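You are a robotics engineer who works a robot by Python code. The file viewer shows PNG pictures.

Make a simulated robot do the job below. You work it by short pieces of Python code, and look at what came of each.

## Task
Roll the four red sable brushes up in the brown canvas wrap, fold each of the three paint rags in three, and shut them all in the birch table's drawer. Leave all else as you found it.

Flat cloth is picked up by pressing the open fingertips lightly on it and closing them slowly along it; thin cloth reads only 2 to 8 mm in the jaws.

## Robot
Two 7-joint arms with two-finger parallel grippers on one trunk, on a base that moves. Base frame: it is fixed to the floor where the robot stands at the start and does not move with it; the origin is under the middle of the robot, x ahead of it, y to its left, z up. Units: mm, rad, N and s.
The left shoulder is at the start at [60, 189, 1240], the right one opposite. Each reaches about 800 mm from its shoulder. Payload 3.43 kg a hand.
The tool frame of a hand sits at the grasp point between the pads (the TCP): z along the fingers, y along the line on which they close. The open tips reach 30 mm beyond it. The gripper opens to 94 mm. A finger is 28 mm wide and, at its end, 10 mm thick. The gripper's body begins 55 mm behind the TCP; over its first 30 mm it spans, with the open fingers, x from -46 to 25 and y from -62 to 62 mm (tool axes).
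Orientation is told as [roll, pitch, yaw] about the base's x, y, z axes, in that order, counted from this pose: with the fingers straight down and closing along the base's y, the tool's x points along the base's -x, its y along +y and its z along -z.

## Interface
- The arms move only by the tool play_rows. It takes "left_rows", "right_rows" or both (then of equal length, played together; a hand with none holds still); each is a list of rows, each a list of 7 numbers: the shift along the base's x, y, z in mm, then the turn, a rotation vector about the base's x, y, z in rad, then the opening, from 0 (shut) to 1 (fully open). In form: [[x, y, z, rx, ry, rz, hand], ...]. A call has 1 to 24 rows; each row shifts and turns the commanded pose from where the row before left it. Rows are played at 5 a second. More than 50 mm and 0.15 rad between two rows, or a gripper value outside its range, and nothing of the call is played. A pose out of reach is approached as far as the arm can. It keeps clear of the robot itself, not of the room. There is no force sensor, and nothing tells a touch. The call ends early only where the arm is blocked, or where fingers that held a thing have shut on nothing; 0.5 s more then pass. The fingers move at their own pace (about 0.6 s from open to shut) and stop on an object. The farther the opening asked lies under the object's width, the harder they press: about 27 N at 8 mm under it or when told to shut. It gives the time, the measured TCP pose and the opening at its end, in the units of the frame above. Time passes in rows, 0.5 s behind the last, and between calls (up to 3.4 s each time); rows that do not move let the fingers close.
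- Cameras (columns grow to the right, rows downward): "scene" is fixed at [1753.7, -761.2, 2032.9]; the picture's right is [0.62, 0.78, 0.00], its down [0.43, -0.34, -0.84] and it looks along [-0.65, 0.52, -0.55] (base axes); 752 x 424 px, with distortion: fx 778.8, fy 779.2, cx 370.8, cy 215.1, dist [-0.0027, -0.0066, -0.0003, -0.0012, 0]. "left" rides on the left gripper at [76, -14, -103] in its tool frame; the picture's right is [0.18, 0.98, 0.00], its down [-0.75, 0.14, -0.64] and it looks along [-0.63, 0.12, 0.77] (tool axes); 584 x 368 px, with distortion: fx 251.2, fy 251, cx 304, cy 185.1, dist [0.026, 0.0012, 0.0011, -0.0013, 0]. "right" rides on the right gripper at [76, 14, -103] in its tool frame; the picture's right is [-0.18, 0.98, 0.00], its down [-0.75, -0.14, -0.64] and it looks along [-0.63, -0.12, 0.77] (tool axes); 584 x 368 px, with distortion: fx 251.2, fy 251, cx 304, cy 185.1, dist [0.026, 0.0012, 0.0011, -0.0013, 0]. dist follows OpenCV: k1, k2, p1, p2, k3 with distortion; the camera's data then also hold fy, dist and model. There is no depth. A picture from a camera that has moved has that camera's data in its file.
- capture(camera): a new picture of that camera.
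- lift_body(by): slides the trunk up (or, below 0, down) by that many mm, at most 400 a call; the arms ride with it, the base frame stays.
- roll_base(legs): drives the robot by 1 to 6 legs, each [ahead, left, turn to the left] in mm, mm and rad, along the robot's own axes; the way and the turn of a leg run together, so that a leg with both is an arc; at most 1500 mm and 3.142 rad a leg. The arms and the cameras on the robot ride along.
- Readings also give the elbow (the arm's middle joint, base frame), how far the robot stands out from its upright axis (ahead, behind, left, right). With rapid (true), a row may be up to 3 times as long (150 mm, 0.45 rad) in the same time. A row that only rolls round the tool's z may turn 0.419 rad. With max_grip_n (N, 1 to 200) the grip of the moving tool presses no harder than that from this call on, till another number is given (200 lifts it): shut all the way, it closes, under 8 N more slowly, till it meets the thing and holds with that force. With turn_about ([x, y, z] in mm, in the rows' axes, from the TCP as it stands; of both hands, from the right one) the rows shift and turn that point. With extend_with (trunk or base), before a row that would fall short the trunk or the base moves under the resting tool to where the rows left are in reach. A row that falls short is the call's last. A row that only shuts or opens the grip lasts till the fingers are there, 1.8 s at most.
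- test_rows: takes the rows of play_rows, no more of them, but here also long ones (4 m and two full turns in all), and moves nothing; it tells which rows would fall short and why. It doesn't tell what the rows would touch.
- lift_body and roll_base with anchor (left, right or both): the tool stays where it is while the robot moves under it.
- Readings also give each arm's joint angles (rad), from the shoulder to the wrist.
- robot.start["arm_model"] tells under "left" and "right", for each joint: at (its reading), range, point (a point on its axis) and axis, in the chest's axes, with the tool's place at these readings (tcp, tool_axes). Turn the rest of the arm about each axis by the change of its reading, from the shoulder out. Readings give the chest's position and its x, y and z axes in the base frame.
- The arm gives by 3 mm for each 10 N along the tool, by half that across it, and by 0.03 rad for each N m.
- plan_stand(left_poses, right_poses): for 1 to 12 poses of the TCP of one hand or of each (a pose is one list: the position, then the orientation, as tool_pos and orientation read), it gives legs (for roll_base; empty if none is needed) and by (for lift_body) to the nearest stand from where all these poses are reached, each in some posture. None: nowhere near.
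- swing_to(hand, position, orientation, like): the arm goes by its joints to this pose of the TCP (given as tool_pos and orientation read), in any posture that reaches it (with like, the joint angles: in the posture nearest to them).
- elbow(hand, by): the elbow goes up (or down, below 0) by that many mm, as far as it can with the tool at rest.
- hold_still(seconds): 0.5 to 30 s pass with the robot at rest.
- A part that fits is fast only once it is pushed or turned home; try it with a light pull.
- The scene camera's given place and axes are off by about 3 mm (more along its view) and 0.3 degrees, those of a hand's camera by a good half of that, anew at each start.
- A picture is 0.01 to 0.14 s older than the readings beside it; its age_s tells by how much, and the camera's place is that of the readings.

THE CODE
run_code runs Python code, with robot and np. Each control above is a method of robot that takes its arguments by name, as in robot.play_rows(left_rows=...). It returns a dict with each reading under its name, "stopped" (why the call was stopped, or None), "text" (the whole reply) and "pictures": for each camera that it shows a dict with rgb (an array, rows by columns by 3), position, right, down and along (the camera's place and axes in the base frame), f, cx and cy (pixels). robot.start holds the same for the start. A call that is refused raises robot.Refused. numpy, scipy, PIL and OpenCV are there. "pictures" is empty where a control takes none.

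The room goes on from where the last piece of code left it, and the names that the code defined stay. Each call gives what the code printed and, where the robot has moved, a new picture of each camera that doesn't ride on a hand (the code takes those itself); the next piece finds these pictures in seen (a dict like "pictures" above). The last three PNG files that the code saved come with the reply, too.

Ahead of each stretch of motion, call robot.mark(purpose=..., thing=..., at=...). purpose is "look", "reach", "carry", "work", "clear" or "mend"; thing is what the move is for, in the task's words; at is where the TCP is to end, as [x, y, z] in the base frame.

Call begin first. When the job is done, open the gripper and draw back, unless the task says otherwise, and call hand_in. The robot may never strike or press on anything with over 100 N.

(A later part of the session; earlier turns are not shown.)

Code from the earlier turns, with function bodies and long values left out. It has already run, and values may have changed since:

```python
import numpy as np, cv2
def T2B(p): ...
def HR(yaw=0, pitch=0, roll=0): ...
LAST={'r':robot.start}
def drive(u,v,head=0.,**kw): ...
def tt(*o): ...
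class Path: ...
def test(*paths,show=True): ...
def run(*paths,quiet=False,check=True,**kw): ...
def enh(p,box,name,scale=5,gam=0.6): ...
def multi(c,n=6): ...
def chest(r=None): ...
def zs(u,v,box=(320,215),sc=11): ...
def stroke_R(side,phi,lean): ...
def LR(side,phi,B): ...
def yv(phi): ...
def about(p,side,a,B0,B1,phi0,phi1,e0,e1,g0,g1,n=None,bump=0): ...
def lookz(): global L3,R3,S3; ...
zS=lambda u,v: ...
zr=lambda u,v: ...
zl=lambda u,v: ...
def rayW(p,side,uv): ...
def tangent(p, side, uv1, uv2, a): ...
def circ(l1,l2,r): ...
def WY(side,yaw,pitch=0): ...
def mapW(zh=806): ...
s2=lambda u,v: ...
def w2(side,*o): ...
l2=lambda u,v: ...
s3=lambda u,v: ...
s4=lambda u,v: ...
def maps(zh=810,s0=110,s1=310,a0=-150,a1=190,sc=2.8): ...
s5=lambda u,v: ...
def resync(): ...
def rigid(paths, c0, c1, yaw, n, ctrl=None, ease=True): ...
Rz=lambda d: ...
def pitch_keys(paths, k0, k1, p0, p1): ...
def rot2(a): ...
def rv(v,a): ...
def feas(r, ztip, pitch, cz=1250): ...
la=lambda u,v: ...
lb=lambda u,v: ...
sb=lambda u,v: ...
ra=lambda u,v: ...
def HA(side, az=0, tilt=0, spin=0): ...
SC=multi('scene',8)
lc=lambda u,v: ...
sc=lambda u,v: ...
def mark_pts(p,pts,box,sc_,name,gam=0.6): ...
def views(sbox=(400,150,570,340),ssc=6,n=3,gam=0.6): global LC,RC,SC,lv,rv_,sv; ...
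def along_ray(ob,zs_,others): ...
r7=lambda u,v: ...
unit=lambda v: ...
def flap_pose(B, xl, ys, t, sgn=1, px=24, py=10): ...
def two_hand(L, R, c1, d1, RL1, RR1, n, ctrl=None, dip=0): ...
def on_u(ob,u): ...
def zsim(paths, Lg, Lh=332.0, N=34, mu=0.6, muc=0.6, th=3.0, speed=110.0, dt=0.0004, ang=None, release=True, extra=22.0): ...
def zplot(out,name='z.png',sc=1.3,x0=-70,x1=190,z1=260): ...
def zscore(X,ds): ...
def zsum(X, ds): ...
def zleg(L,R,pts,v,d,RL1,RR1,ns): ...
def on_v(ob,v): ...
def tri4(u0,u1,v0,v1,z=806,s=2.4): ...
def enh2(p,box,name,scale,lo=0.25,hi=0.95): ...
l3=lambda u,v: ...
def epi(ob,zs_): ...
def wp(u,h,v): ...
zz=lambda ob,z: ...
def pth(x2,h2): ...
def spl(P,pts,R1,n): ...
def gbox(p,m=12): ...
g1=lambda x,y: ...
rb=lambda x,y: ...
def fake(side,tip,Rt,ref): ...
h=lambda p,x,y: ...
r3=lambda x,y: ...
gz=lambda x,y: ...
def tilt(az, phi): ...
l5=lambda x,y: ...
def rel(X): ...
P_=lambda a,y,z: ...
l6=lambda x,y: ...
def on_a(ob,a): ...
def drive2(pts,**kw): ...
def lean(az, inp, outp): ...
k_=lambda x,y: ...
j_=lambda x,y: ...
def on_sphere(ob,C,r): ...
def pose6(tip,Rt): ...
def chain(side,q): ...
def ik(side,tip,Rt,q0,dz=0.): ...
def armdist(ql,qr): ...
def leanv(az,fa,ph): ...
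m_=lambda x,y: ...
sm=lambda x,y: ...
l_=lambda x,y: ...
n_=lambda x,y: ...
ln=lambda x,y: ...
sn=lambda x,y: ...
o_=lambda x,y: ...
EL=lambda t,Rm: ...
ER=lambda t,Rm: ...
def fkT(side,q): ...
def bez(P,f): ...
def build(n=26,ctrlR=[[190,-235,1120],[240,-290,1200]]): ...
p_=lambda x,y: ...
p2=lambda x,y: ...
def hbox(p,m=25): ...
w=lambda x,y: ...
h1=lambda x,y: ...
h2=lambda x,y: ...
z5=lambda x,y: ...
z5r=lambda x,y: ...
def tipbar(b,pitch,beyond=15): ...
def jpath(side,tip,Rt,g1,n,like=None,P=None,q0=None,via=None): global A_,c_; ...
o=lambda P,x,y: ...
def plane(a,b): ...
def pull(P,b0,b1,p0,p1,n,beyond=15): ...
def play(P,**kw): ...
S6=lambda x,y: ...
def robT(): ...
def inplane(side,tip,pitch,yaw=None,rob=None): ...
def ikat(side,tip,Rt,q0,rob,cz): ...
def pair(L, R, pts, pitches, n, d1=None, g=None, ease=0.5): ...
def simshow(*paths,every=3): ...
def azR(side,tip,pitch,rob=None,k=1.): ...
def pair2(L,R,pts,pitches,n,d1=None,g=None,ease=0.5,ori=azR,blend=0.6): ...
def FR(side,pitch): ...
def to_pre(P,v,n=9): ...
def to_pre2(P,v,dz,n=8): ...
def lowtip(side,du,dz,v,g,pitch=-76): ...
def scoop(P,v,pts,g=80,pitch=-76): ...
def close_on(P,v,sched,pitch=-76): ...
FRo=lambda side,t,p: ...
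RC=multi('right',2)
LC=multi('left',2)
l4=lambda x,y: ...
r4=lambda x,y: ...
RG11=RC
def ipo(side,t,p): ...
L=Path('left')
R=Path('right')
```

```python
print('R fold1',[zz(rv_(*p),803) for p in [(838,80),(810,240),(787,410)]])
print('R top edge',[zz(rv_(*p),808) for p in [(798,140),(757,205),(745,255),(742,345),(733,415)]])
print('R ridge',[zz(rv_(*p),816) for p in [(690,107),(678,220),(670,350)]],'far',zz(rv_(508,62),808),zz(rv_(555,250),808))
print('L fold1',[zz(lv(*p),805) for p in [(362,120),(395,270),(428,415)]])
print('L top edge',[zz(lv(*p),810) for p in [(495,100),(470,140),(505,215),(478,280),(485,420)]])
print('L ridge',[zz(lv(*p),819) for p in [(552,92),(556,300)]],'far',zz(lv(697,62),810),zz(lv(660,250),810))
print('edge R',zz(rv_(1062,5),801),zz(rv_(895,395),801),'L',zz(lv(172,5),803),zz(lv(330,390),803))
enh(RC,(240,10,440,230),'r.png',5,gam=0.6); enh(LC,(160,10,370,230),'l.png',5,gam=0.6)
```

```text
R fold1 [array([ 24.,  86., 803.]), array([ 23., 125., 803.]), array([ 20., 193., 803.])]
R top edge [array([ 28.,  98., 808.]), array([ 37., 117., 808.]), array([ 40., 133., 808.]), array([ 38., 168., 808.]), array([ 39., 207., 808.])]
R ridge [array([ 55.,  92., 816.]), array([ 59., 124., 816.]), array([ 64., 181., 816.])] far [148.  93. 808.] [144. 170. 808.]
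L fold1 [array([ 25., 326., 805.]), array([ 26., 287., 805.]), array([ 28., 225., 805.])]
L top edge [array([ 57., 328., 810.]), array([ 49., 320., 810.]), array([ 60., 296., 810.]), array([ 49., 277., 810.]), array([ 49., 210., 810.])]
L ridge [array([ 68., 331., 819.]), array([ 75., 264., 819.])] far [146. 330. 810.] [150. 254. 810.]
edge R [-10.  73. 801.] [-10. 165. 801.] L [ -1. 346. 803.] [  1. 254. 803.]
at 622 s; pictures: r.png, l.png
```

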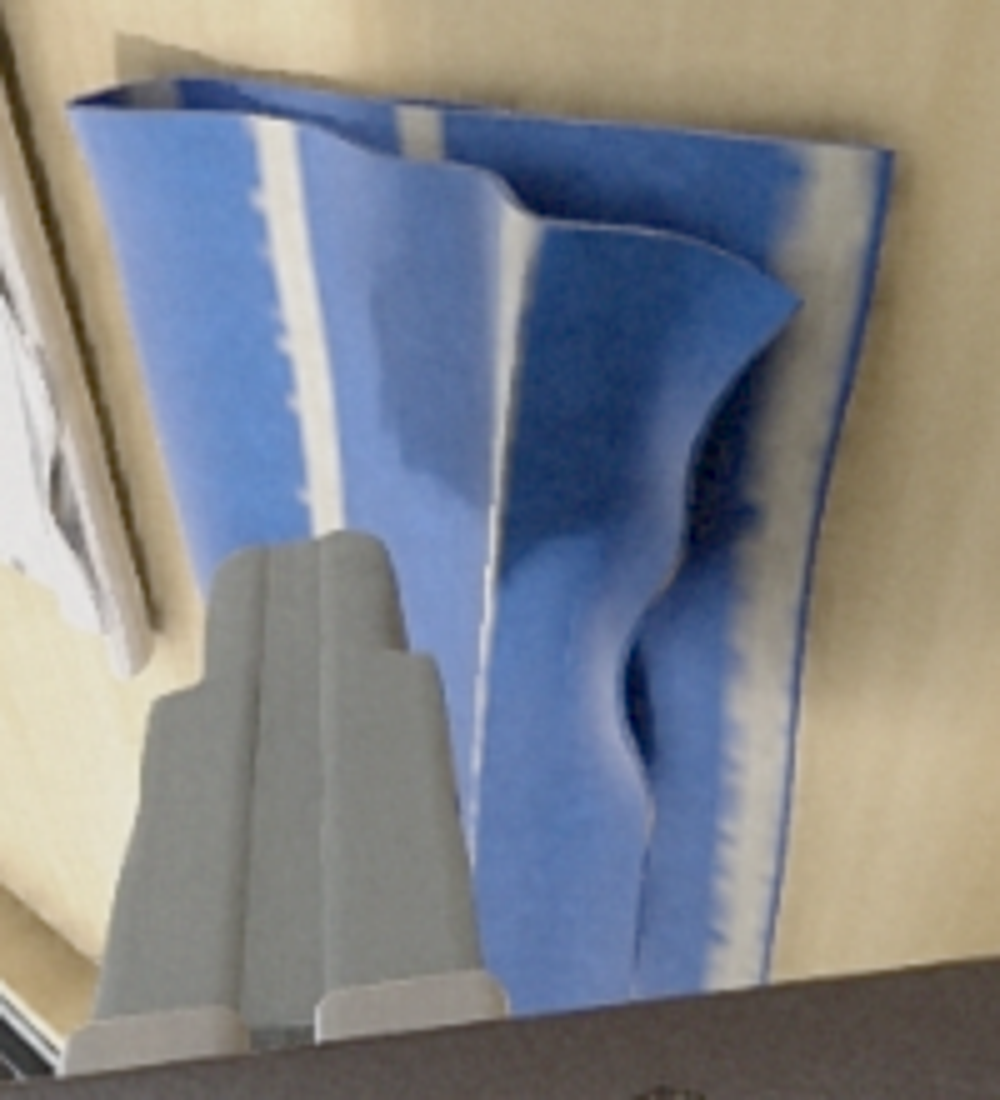

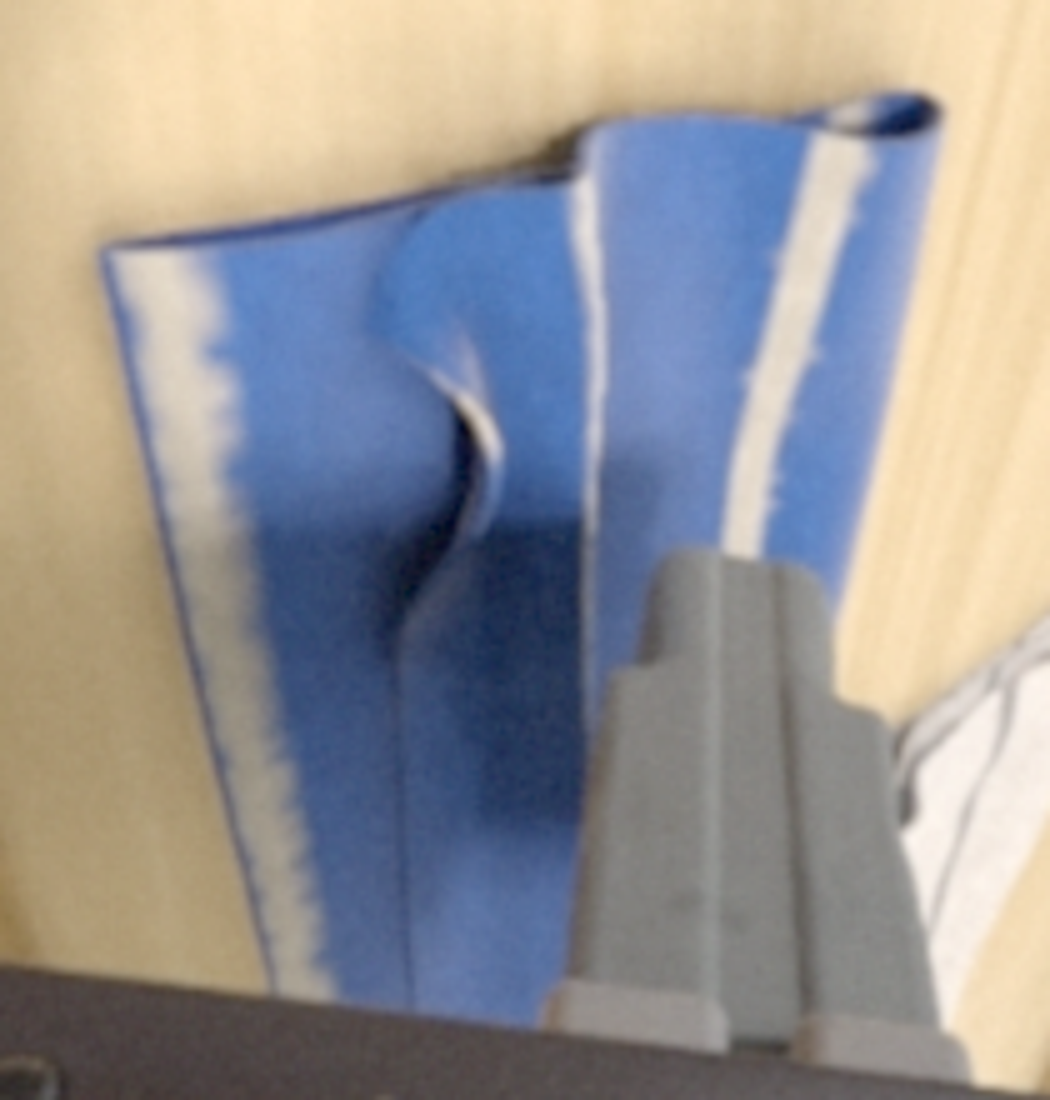

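```python
robot.mark(purpose='work',thing="blue paint rag",at=T2B(np.array([40,284,836])).tolist())
L=Path('left').to([94,284,815],n=3,ctrl=[[94,284,832]]).by([-32,0,0],n=4).by([6,0,16],n=2)
R=Path('right').to([84,132,811.5],n=3,ctrl=[[84,132,830]]).by([-32,0,0],n=4).by([6,0,16],n=2)
try: run(L,R)
except RuntimeError as e: print(e)
views(sbox=(330,140,490,270),ssc=6); LB2=LC; RB2=RC; SB2=SC
```

```text
left tip [ 68.   285.26 830.99] err [-0.    1.26 -0.01] 0.3deg gap 0.0 q [-0.11, 1.25, 0.31, 1.34, 0.02, -0.6, -1.57]
right tip [ 58.15 134.05 827.53] err [0.15 2.05 0.03] 0.1deg gap 0.0 q [-0.36, 1.32, 0.21, 1.32, 0.36, -0.58, -1.71]
t 623.8 stopped None chest z 1227.2
at 624 s; pictures: scene, s.png, r.png, l.png
```

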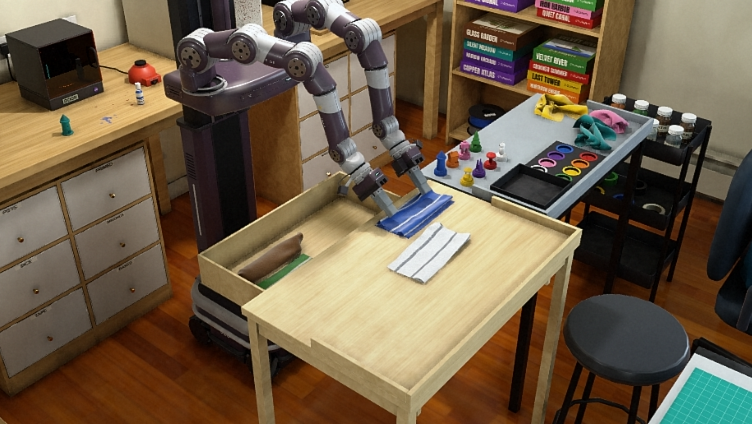

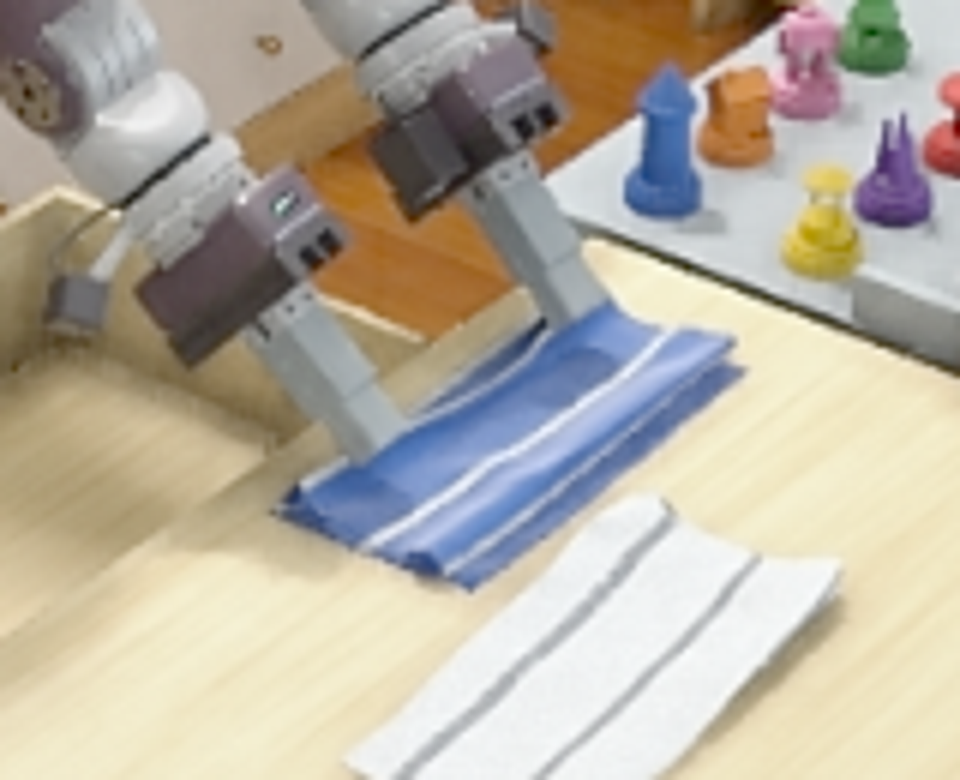

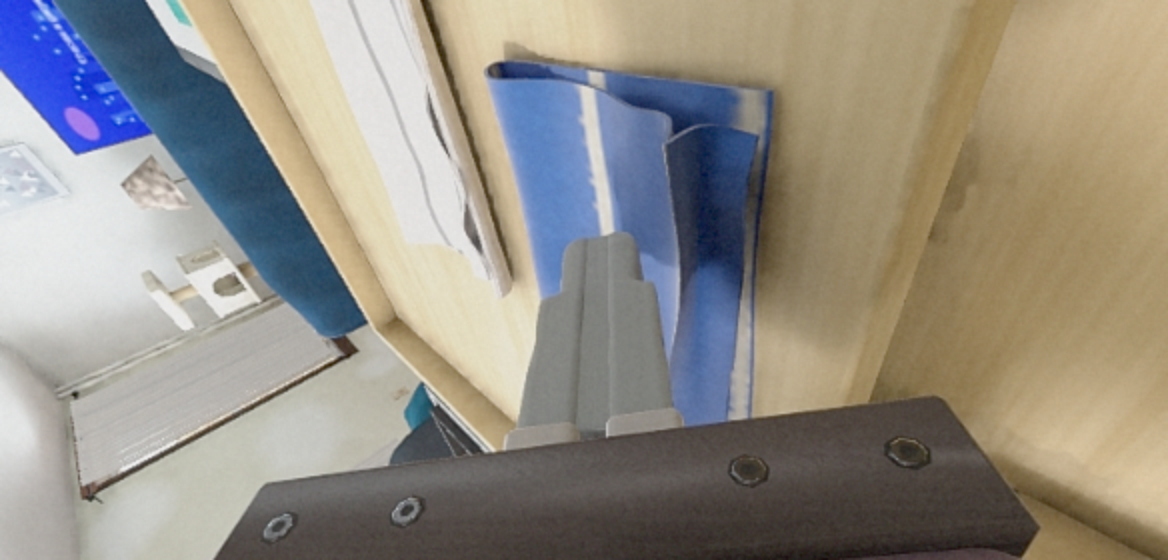

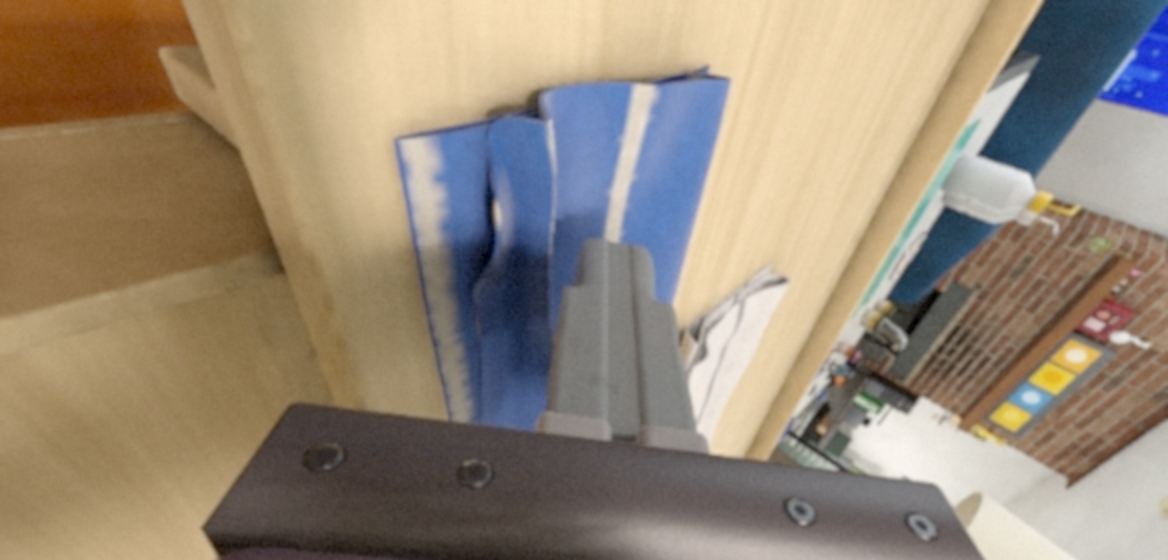

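```python
print('R fold1',[zz(rv_(*p),803) for p in [(773,90),(750,415)]])
print('R top edge',[zz(rv_(*p),807) for p in [(757,135),(742,280),(727,420)]])
print('R far',zz(rv_(487,72),810),zz(rv_(530,250),810))
print('L fold1',[zz(lv(*p),805) for p in [(397,139),(448,418)]])
print('L top edge',[zz(lv(*p),810) for p in [(490,122),(492,220),(475,295),(478,420)]])
print('L far',zz(lv(708,68),804),zz(lv(730,78),812),zz(lv(675,300),812))
print('hem scene',zz(sv(470,590),802),zz(sv(747,370),802),'fold2',zz(sv(440,572),808),zz(sv(737,342),810))
enh(RC,(230,10,410,130),'r.png',6,gam=0.6); enh(LC,(180,20,380,150),'l.png',6,gam=0.6); SC=multi('scene',4); enh(SC,(368,183,460,243),'s.png',11,gam=0.6)
```

```text
R fold1 [array([ 23.,  85., 803.]), array([ 19., 188., 803.])]
R top edge [array([ 24.,  93., 807.]), array([ 24., 132., 807.]), array([ 25., 193., 807.])]
R far [129.  92. 810.] [131. 160. 810.]
L fold1 [array([ 22., 326., 805.]), array([ 25., 234., 805.])]
L top edge [array([ 43., 329., 810.]), array([ 42., 305., 810.]), array([ 36., 284., 810.]), array([ 34., 231., 810.])]
L far [140. 330. 804.] [142. 329. 812.] [146. 234. 812.]
hem scene [142.  93. 802.] [135. 333. 802.] fold2 [127.  89. 808.] [123. 341. 810.]
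at 624 s; pictures: r.png, l.png, s.png
```

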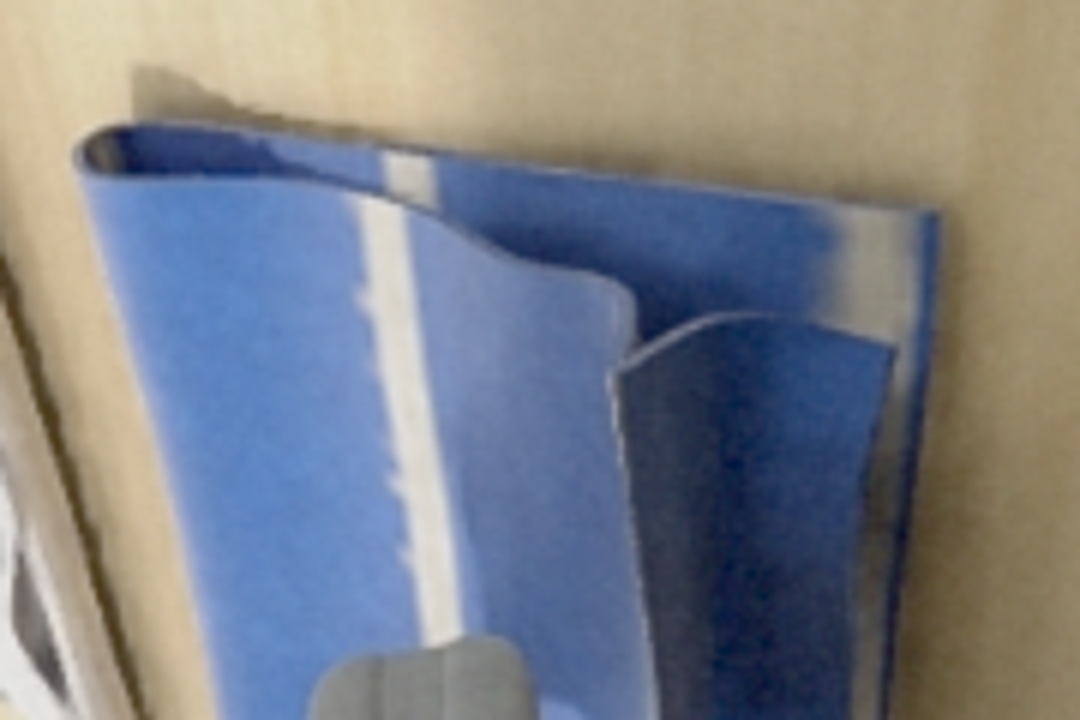

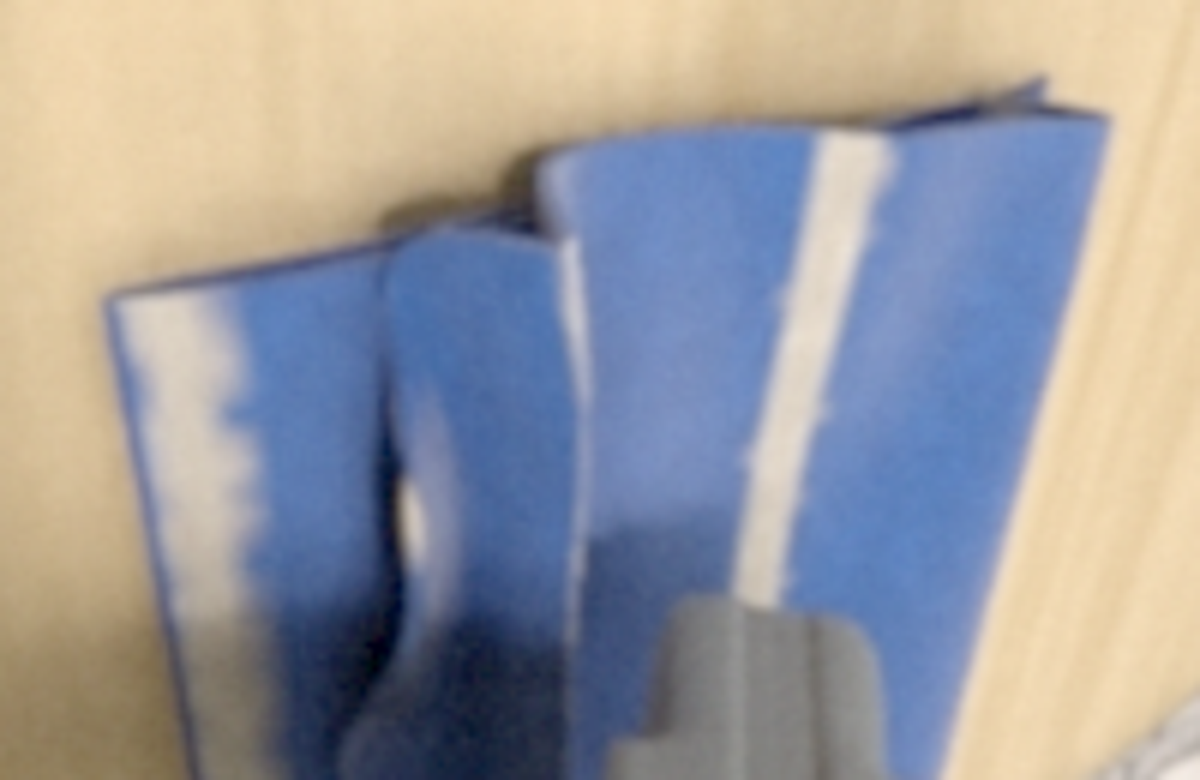

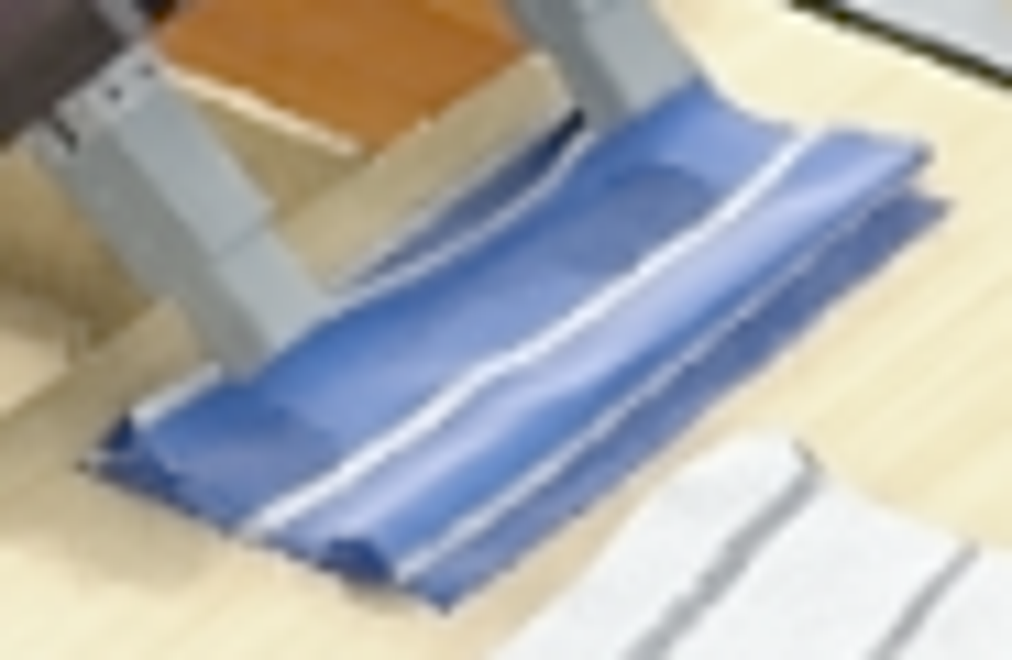

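```python
r6=lambda x,y:(RB2,*zs(x,y,(230,10),6)); l6=lambda x,y:(LB2,*zs(x,y,(180,20),6))
for v in (88,91,94): print('R',v,[on_v(r6(*p),v).round(0)[[0,2]] for p in [(895,348),(740,315),(617,372),(630,295),(520,262),(380,200),(78,165)]])
for v in (328,331,334): print('L',v,[on_v(l6(*p),v).round(0)[[0,2]] for p in [(390,265),(450,230),(565,243),(540,170),(850,135),(1108,120)]])
# stripe spacing on flat green
g=[zz((RG11,*zs(x,y,(0,0),2)),686) for x,y in [(727,100),(663,100),(577,100),(522,100)]]; print('green edge,stripes,fold',[a[0] for a in g])
print('blue stripe2 R',zz(rv_(595,150),807),zz(rv_(608,225),807),'L',zz(lv(632,150),810),zz(lv(616,235),810))
for z in (815,820,825): print(z,'crest R',zz(rv_(676,230),z),zz(rv_(676,340),z),'L',zz(lv(553,230),z),zz(lv(550,330),z))
qL=LAST['r']['left_joint angles']; qR=LAST['r']['right_joint angles']
for rob in ((-572,152),(-540,190),(-530,190)):
  for cz in (1227,1160):
    a,ea=ikat('left',(75,284,806),HR(-90),[0,1.3,0.2,0.8,0,0.7,-1.5],rob,cz); b,eb=ikat('right',(64,132,804),HR(90),[0,1.3,0.2,0.8,0,0.7,-1.5],rob,cz); print(rob,cz,a.round(2),round(ea,1),b.round(2),round(eb,1))
```

```text
R 88 [array([ 15., 819.]), array([ 28., 819.]), array([ 28., 831.]), array([ 37., 820.]), array([ 50., 819.]), array([ 73., 813.]), array([113., 820.])]
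R 91 [array([ 20., 812.]), array([ 33., 813.]), array([ 34., 825.]), array([ 44., 813.]), array([ 57., 812.]), array([ 82., 806.]), array([125., 813.])]
R 94 [array([ 24., 806.]), array([ 39., 806.]), array([ 39., 819.]), array([ 50., 807.]), array([ 64., 805.]), array([ 91., 799.]), array([137., 807.])]
L 328 [array([ 42., 811.]), array([ 51., 807.]), array([ 57., 813.]), array([ 68., 799.]), array([107., 802.]), array([145., 810.])]
L 331 [array([ 36., 818.]), array([ 45., 814.]), array([ 51., 820.]), array([ 61., 806.]), array([ 97., 810.]), array([132., 817.])]
L 334 [array([ 31., 825.]), array([ 39., 822.]), array([ 45., 827.]), array([ 54., 814.]), array([ 88., 817.]), array([120., 824.])]
green edge,stripes,fold [np.float64(-146.0), np.float64(-114.0), np.float64(-64.0), np.float64(-27.0)]
blue stripe2 R [ 81. 108. 807.] [ 79. 133. 807.] L [ 97. 313. 810.] [ 95. 284. 810.]
815 crest R [ 41. 118. 815.] [ 42. 158. 815.] L [ 60. 299. 815.] [ 61. 261. 815.]
820 crest R [ 36. 115. 820.] [ 37. 152. 820.] L [ 55. 303. 820.] [ 56. 267. 820.]
825 crest R [ 32. 111. 825.] [ 32. 146. 825.] L [ 50. 306. 825.] [ 51. 273. 825.]
(-572, 152) 1227 [-0.1   1.76 -0.21  0.62  0.    0.92 -1.47] 8.6 [-0.28  1.77 -0.21  0.59 -0.    0.92 -1.28] 10.9
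(-572, 152) 1160 [-0.1   1.56 -0.21  0.82  0.    0.92 -1.47] 7.1 [-0.28  1.57 -0.21  0.79 -0.    0.92 -1.28] 9.2
(-540, 190) 1227 [-0.17  1.73 -0.21  0.68  0.    0.92 -1.4 ] 2.2 [-0.23  1.73 -0.21  0.69 -0.    0.92 -1.33] 1.1
(-540, 190) 1160 [-0.17  1.52 -0.21  0.9   0.    0.92 -1.4 ] 1.3 [-0.23  1.52 -0.2   0.9  -0.    0.92 -1.33] 0.2
(-530, 190) 1227 [-0.18  1.67 -0.09  0.65  0.    0.92 -1.4 ] 0.0 [-0.24  1.58  0.07  0.59 -0.    0.9  -1.33] 0.0
(-530, 190) 1160 [-0.18  1.36  0.1   0.76  0.    0.92 -1.4 ] 0.0 [-0.24  1.32  0.15  0.77 -0.    0.9  -1.33] 0.0
at 624 s; pictures: none, as the robot has not moved
```

```python
robot.mark(purpose='mend',thing="blue paint rag",at=T2B(np.array([60,278,836])).tolist())
drive(-512,180,anchor='both'); resync(); c_,A_=chest()
L=Path('left'); R=Path('right')
pair2(L,R,[(52,208,836)],[-48,0],8,d1=(16,142,2),g=23,ori=ipo,blend=0.45)
simshow(L,R,every=2)
if test(L,R):
    try: run(L,R)
    except RuntimeError as e: print(e)
    views(sbox=(345,150,485,260),ssc=7); LB3=LC; RB3=RC; SB3=SC
```

```text
left tip [ 67.74 284.91 831.91] err [0. 0. 0.] 0.0deg gap 0.0 q [-0.21, 1.14, 0.43, 1.51, 0.12, -0.79, -1.57]
right tip [ 57.68 132.64 828.28] err [0. 0. 0.] 0.0deg gap 0.0 q [-0.34, 1.19, 0.36, 1.54, 0.26, -0.79, -1.59]
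t 625.9 stopped None chest z 1227.4
robot T [-515.66  182.56    0.  ] 0.002
left
[[-0.19  1.11  0.36  1.51  0.1  -0.51 -1.53  0.  ]
 [-0.17  1.13  0.25  1.42 -0.04 -0.08 -1.36  0.  ]
 [-0.18  1.35 -0.13  1.39  0.01  0.36 -1.41  0.  ]
 [-0.18  1.47 -0.2   1.17  0.    0.7  -1.4   0.  ]]
right
[[-0.32  1.16  0.3   1.54  0.23 -0.52 -1.54  0.  ]
 [-0.27  1.15  0.21  1.46  0.05 -0.1  -1.34  0.  ]
 [-0.28  1.25  0.08  1.29 -0.01  0.35 -1.28  0.  ]
 [-0.28  1.37 -0.01  1.1  -0.    0.68 -1.28  0.  ]]
armdist 143.0
every row is in reach
left tip [ 60.04 279.57 837.6 ] err [0.04 0.57 0.6 ] 0.2deg gap 22.8 q [-0.18, 1.35, 0.04, 1.05, -0.0, 0.7, -1.39]
right tip [ 44.57 137.4  835.9 ] err [0.57 0.4  0.9 ] 0.1deg gap 23.3 q [-0.28, 1.35, 0.0, 1.11, 0.0, 0.67, -1.29]
t 628.0 stopped None chest z 1227.1
at 628 s; pictures: scene, s.png, r.png, l.png
```

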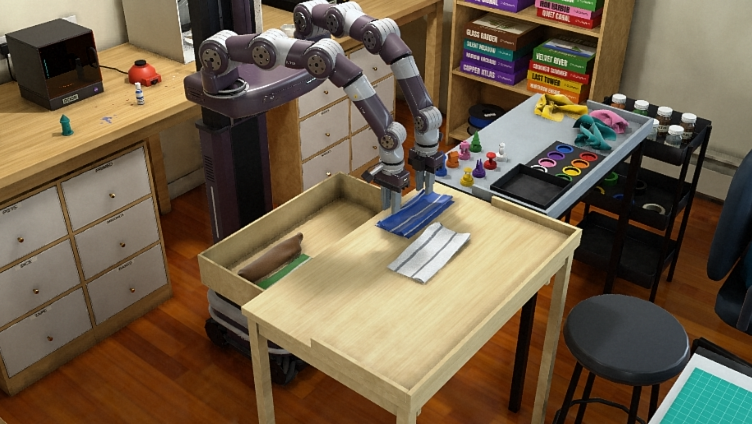

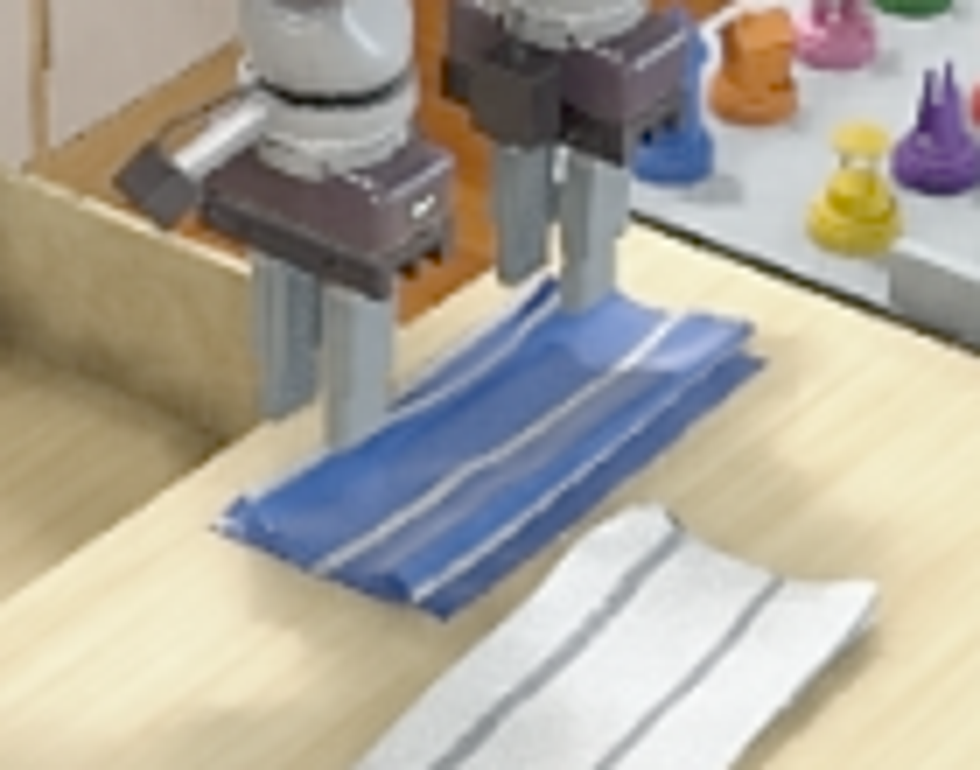

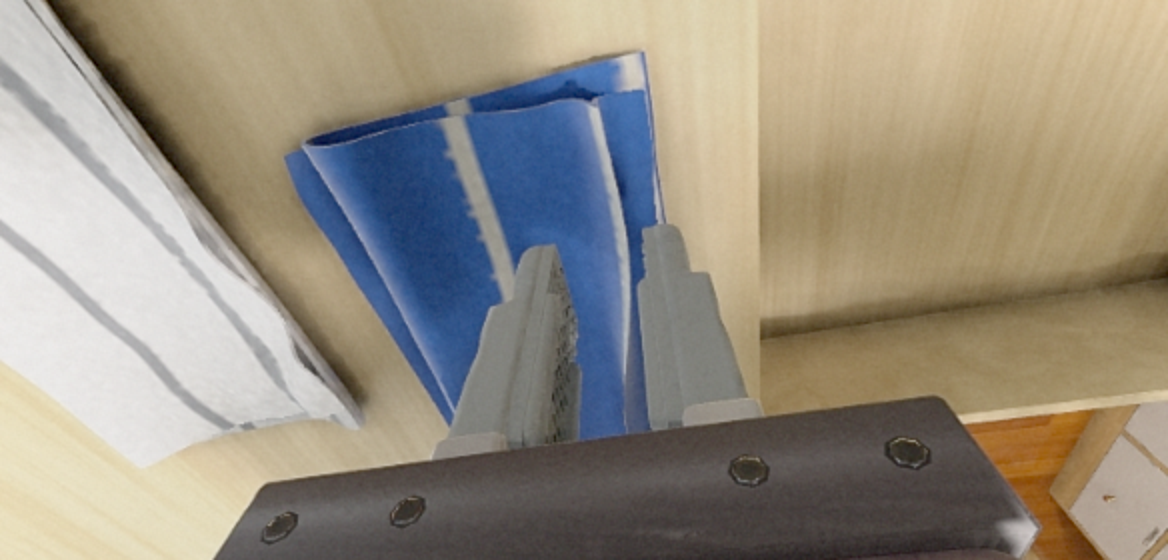

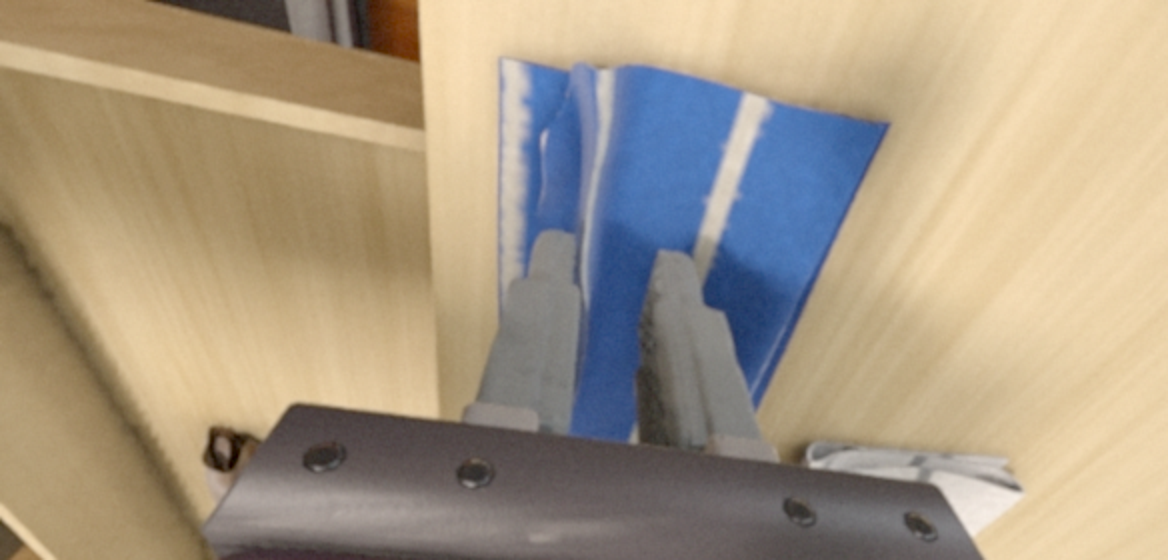

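```python
print('R fold1',zz(rv_(645,53),803),zz(rv_(664,215),803),'top edge',zz(rv_(644,92),807),zz(rv_(657,200),807))
for z in (816,822): print(z,'R crest',zz(rv_(598,98),z),zz(rv_(618,190),z),zz(rv_(628,260),z),zz(rv_(628,340),z))
print('R stripe2',zz(rv_(490,240),807))
print('L fold1',zz(lv(500,60),805),zz(lv(500,280),805),'top edge',zz(lv(572,75),810),zz(lv(542,140),815),zz(lv(536,225),810),zz(lv(527,270),810))
for z in (816,822): print(z,'L crest',zz(lv(595,70),z),zz(lv(592,160),z),zz(lv(583,220),z),zz(lv(580,280),z))
print('L stripe2',zz(lv(705,255),810))
print('crest tri',tt(rv_(598,98),(RB2,230+617/6,10+372/6)),tt(lv(598,70),(LB2,180+565/6,20+243/6)))
enh(RC,(260,20,380,170),'r.png',7,gam=0.6); enh(LC,(230,20,350,170),'l.png',7,gam=0.6)
```

```text
R fold1 [ 24.  88. 803.] [ 24. 135. 803.] top edge [ 26.  96. 807.] [ 26. 128. 807.]
816 R crest [ 39.  94. 816.] [ 37. 119. 816.] [ 38. 143. 816.] [ 44. 176. 816.]
822 R crest [ 38.  93. 822.] [ 37. 117. 822.] [ 38. 140. 822.] [ 43. 172. 822.]
R stripe2 [ 84. 132. 807.]
L fold1 [ 21. 326. 805.] [ 24. 255. 805.] top edge [ 41. 327. 810.] [ 35. 310. 815.] [ 35. 282. 810.] [ 34. 264. 810.]
816 L crest [ 47. 330. 816.] [ 50. 308. 816.] [ 50. 289. 816.] [ 53. 267. 816.]
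822 L crest [ 47. 331. 822.] [ 50. 309. 822.] [ 50. 291. 822.] [ 52. 271. 822.]
L stripe2 [ 94. 282. 810.]
crest tri (array([ 38.18,  93.19, 820.57]), [0.4, 0.4]) (array([ 47.98, 332.03, 823.61]), [0.3, 0.3])
at 628 s; pictures: r.png, l.png
```

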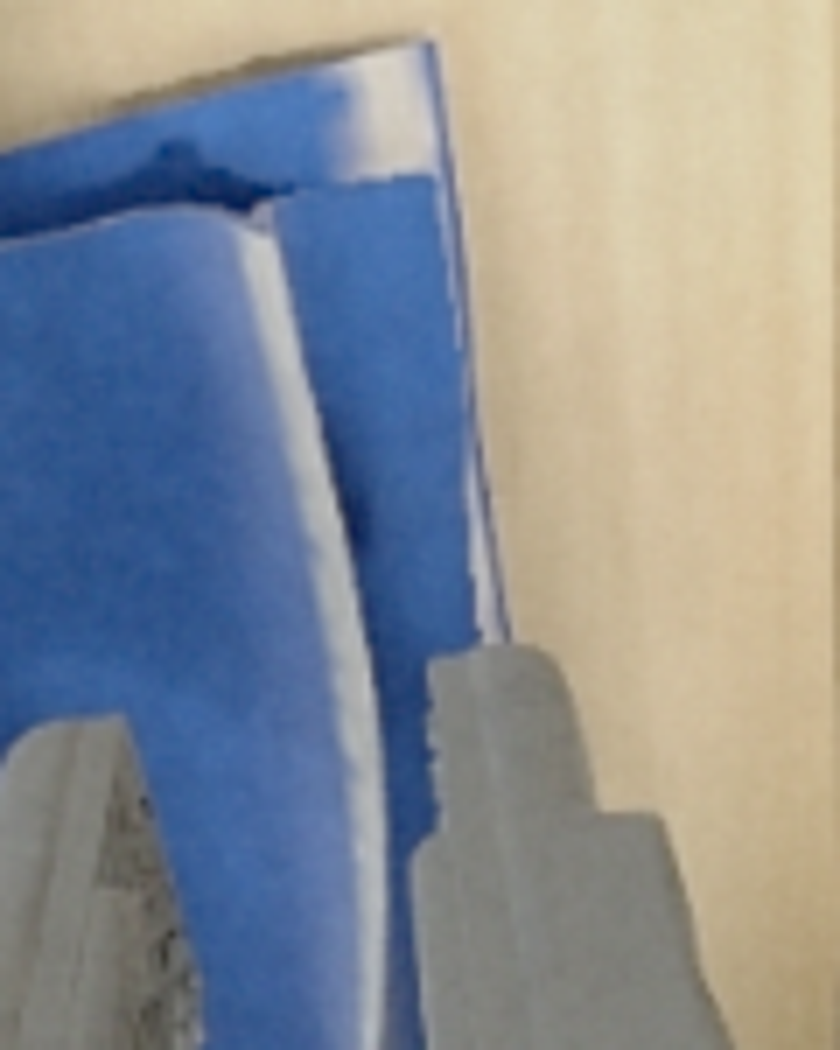

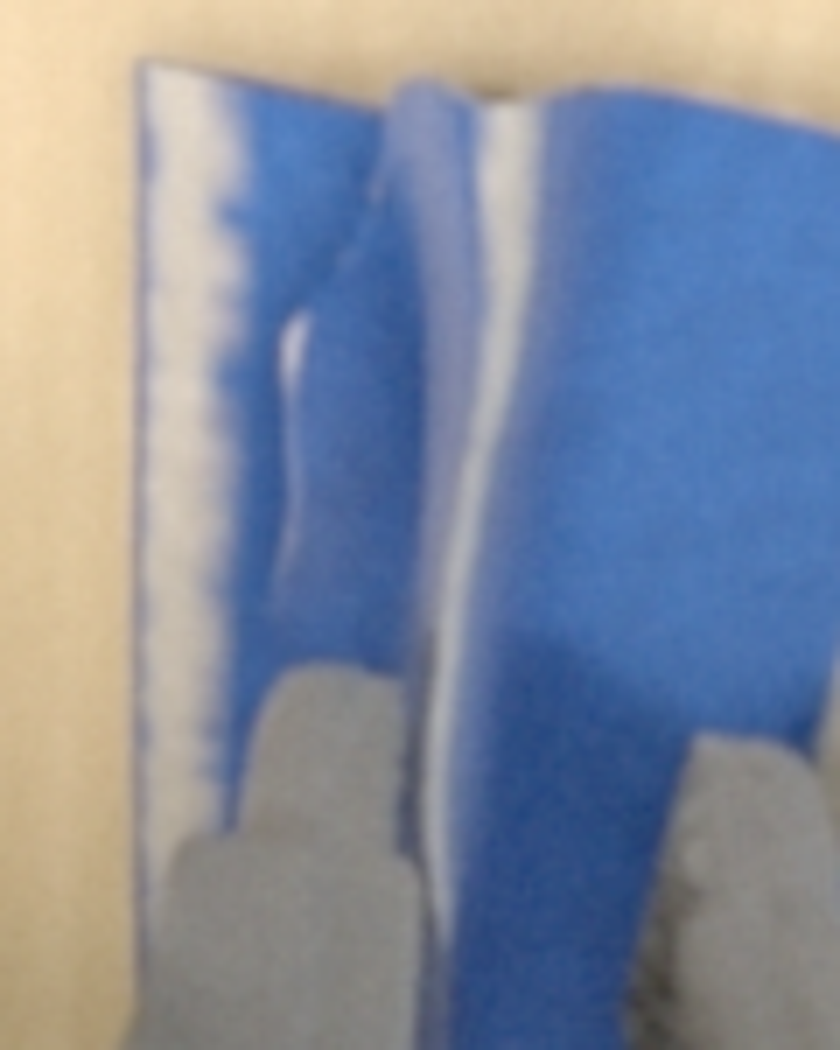

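```python
L=Path('left').to([57.5,278,805.5],n=3); R=Path('right').to([46.5,138,803],n=3)
run(L,R)
views(sbox=(345,150,485,260),ssc=7)
```

```text
left tip [ 58.29 278.04 807.1 ] err [0.79 0.04 1.6 ] 0.2deg gap 22.8 q [-0.18, 1.44, 0.04, 0.98, -0.0, 0.69, -1.39]
right tip [ 46.88 138.41 803.8 ] err [0.38 0.41 0.8 ] 0.2deg gap 23.3 q [-0.28, 1.46, -0.01, 1.0, 0.0, 0.68, -1.29]
t 629.2 stopped None chest z 1227.3
at 629 s; pictures: scene, s.png, r.png, l.png
```

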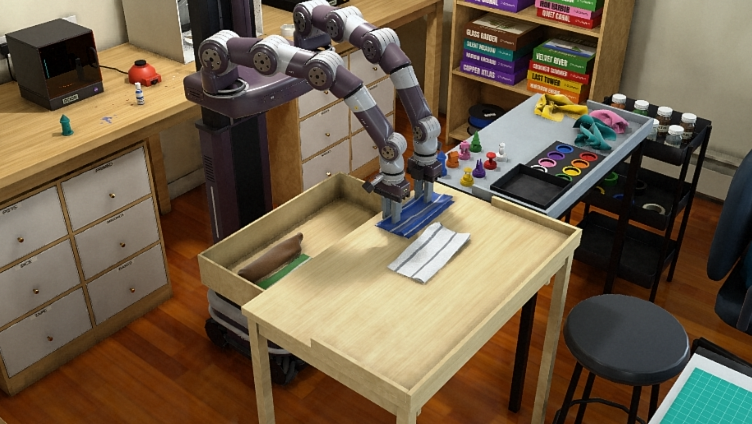

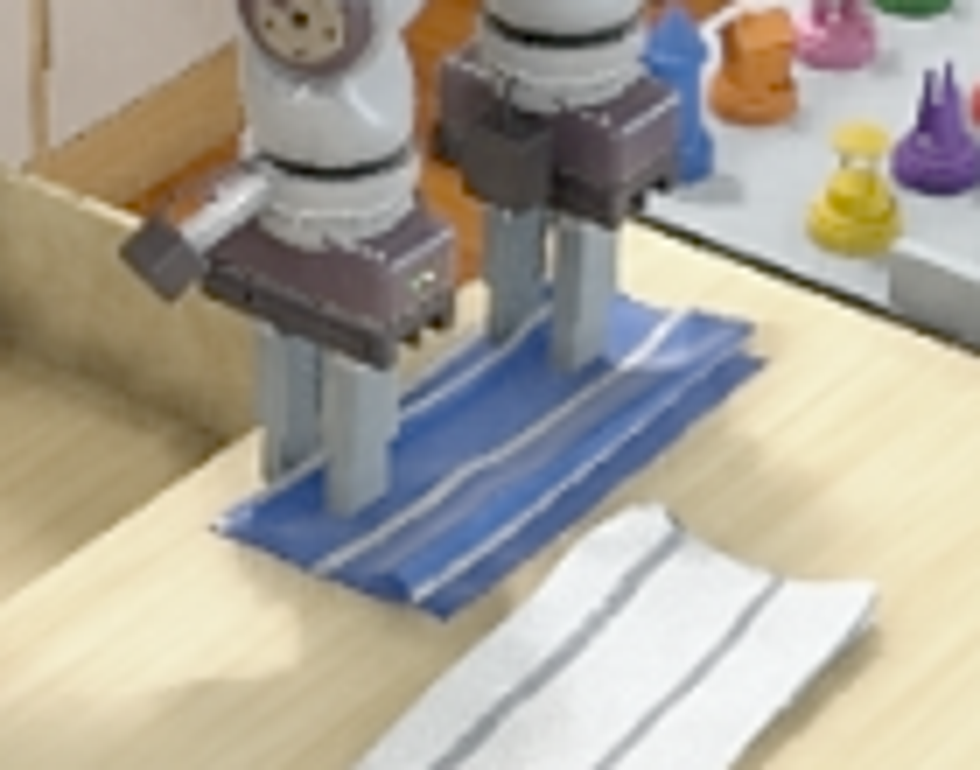

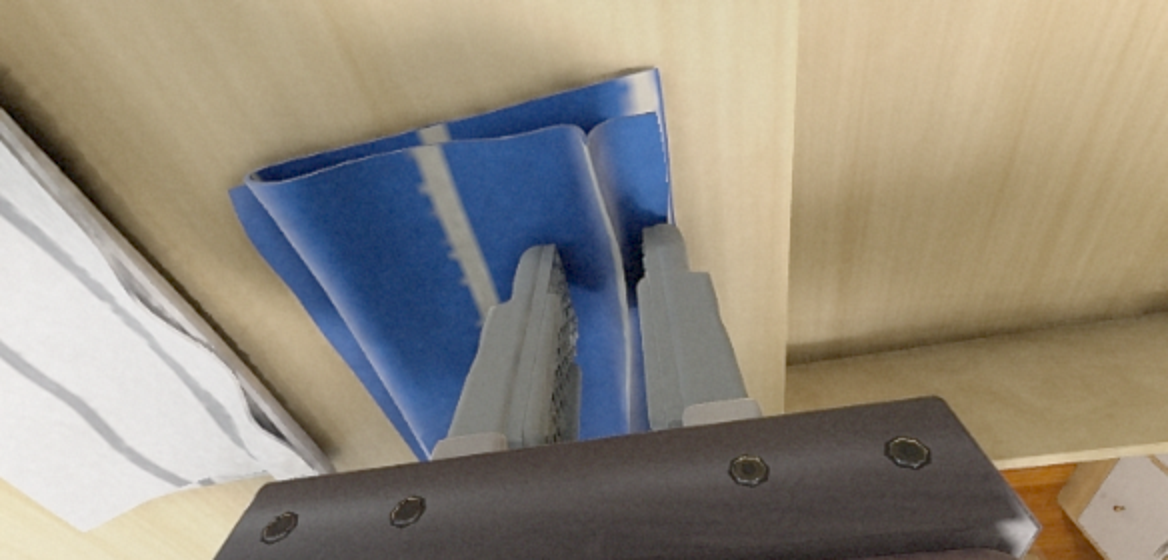

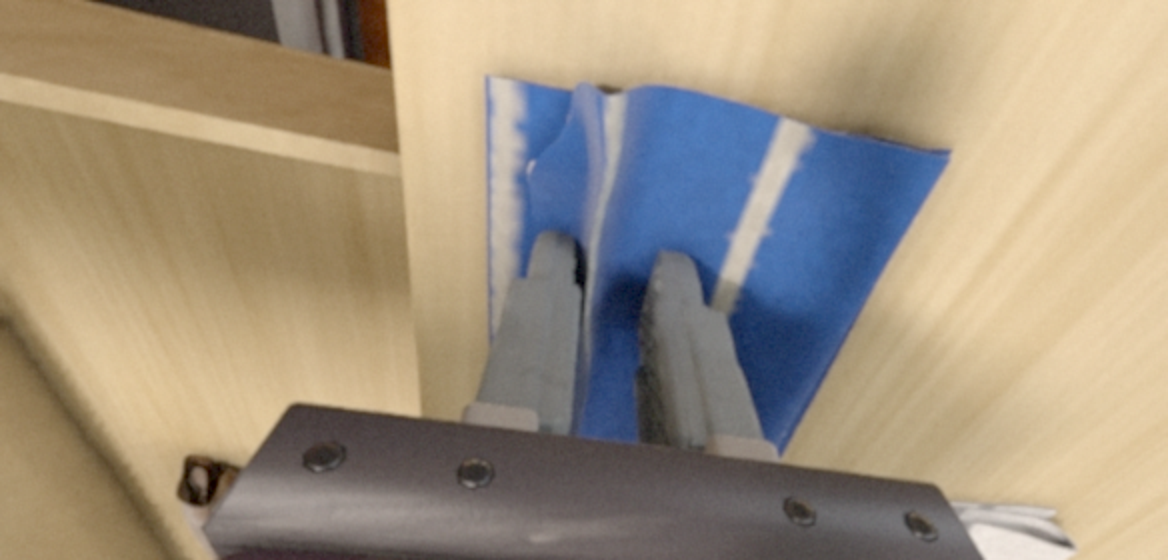

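```python
L=Path('left').by([3,0,0.5],g=47,n=6,ease=False); R=Path('right').by([10.5,0,-0.5],g=46.5,n=6,ease=False)
run(L,R)
views(sbox=(345,150,485,260),ssc=7)
```

```text
left tip [ 60.8  278.03 807.3 ] err [0.3  0.03 1.3 ] 0.0deg gap 46.8 q [-0.18, 1.45, 0.03, 0.96, -0.0, 0.7, -1.39]
right tip [ 57.39 138.18 803.6 ] err [0.39 0.18 1.1 ] 0.2deg gap 46.8 q [-0.27, 1.51, -0.03, 0.93, 0.0, 0.73, -1.29]
t 630.6 stopped None chest z 1227.1
at 631 s; pictures: scene, s.png, r.png, l.png
```

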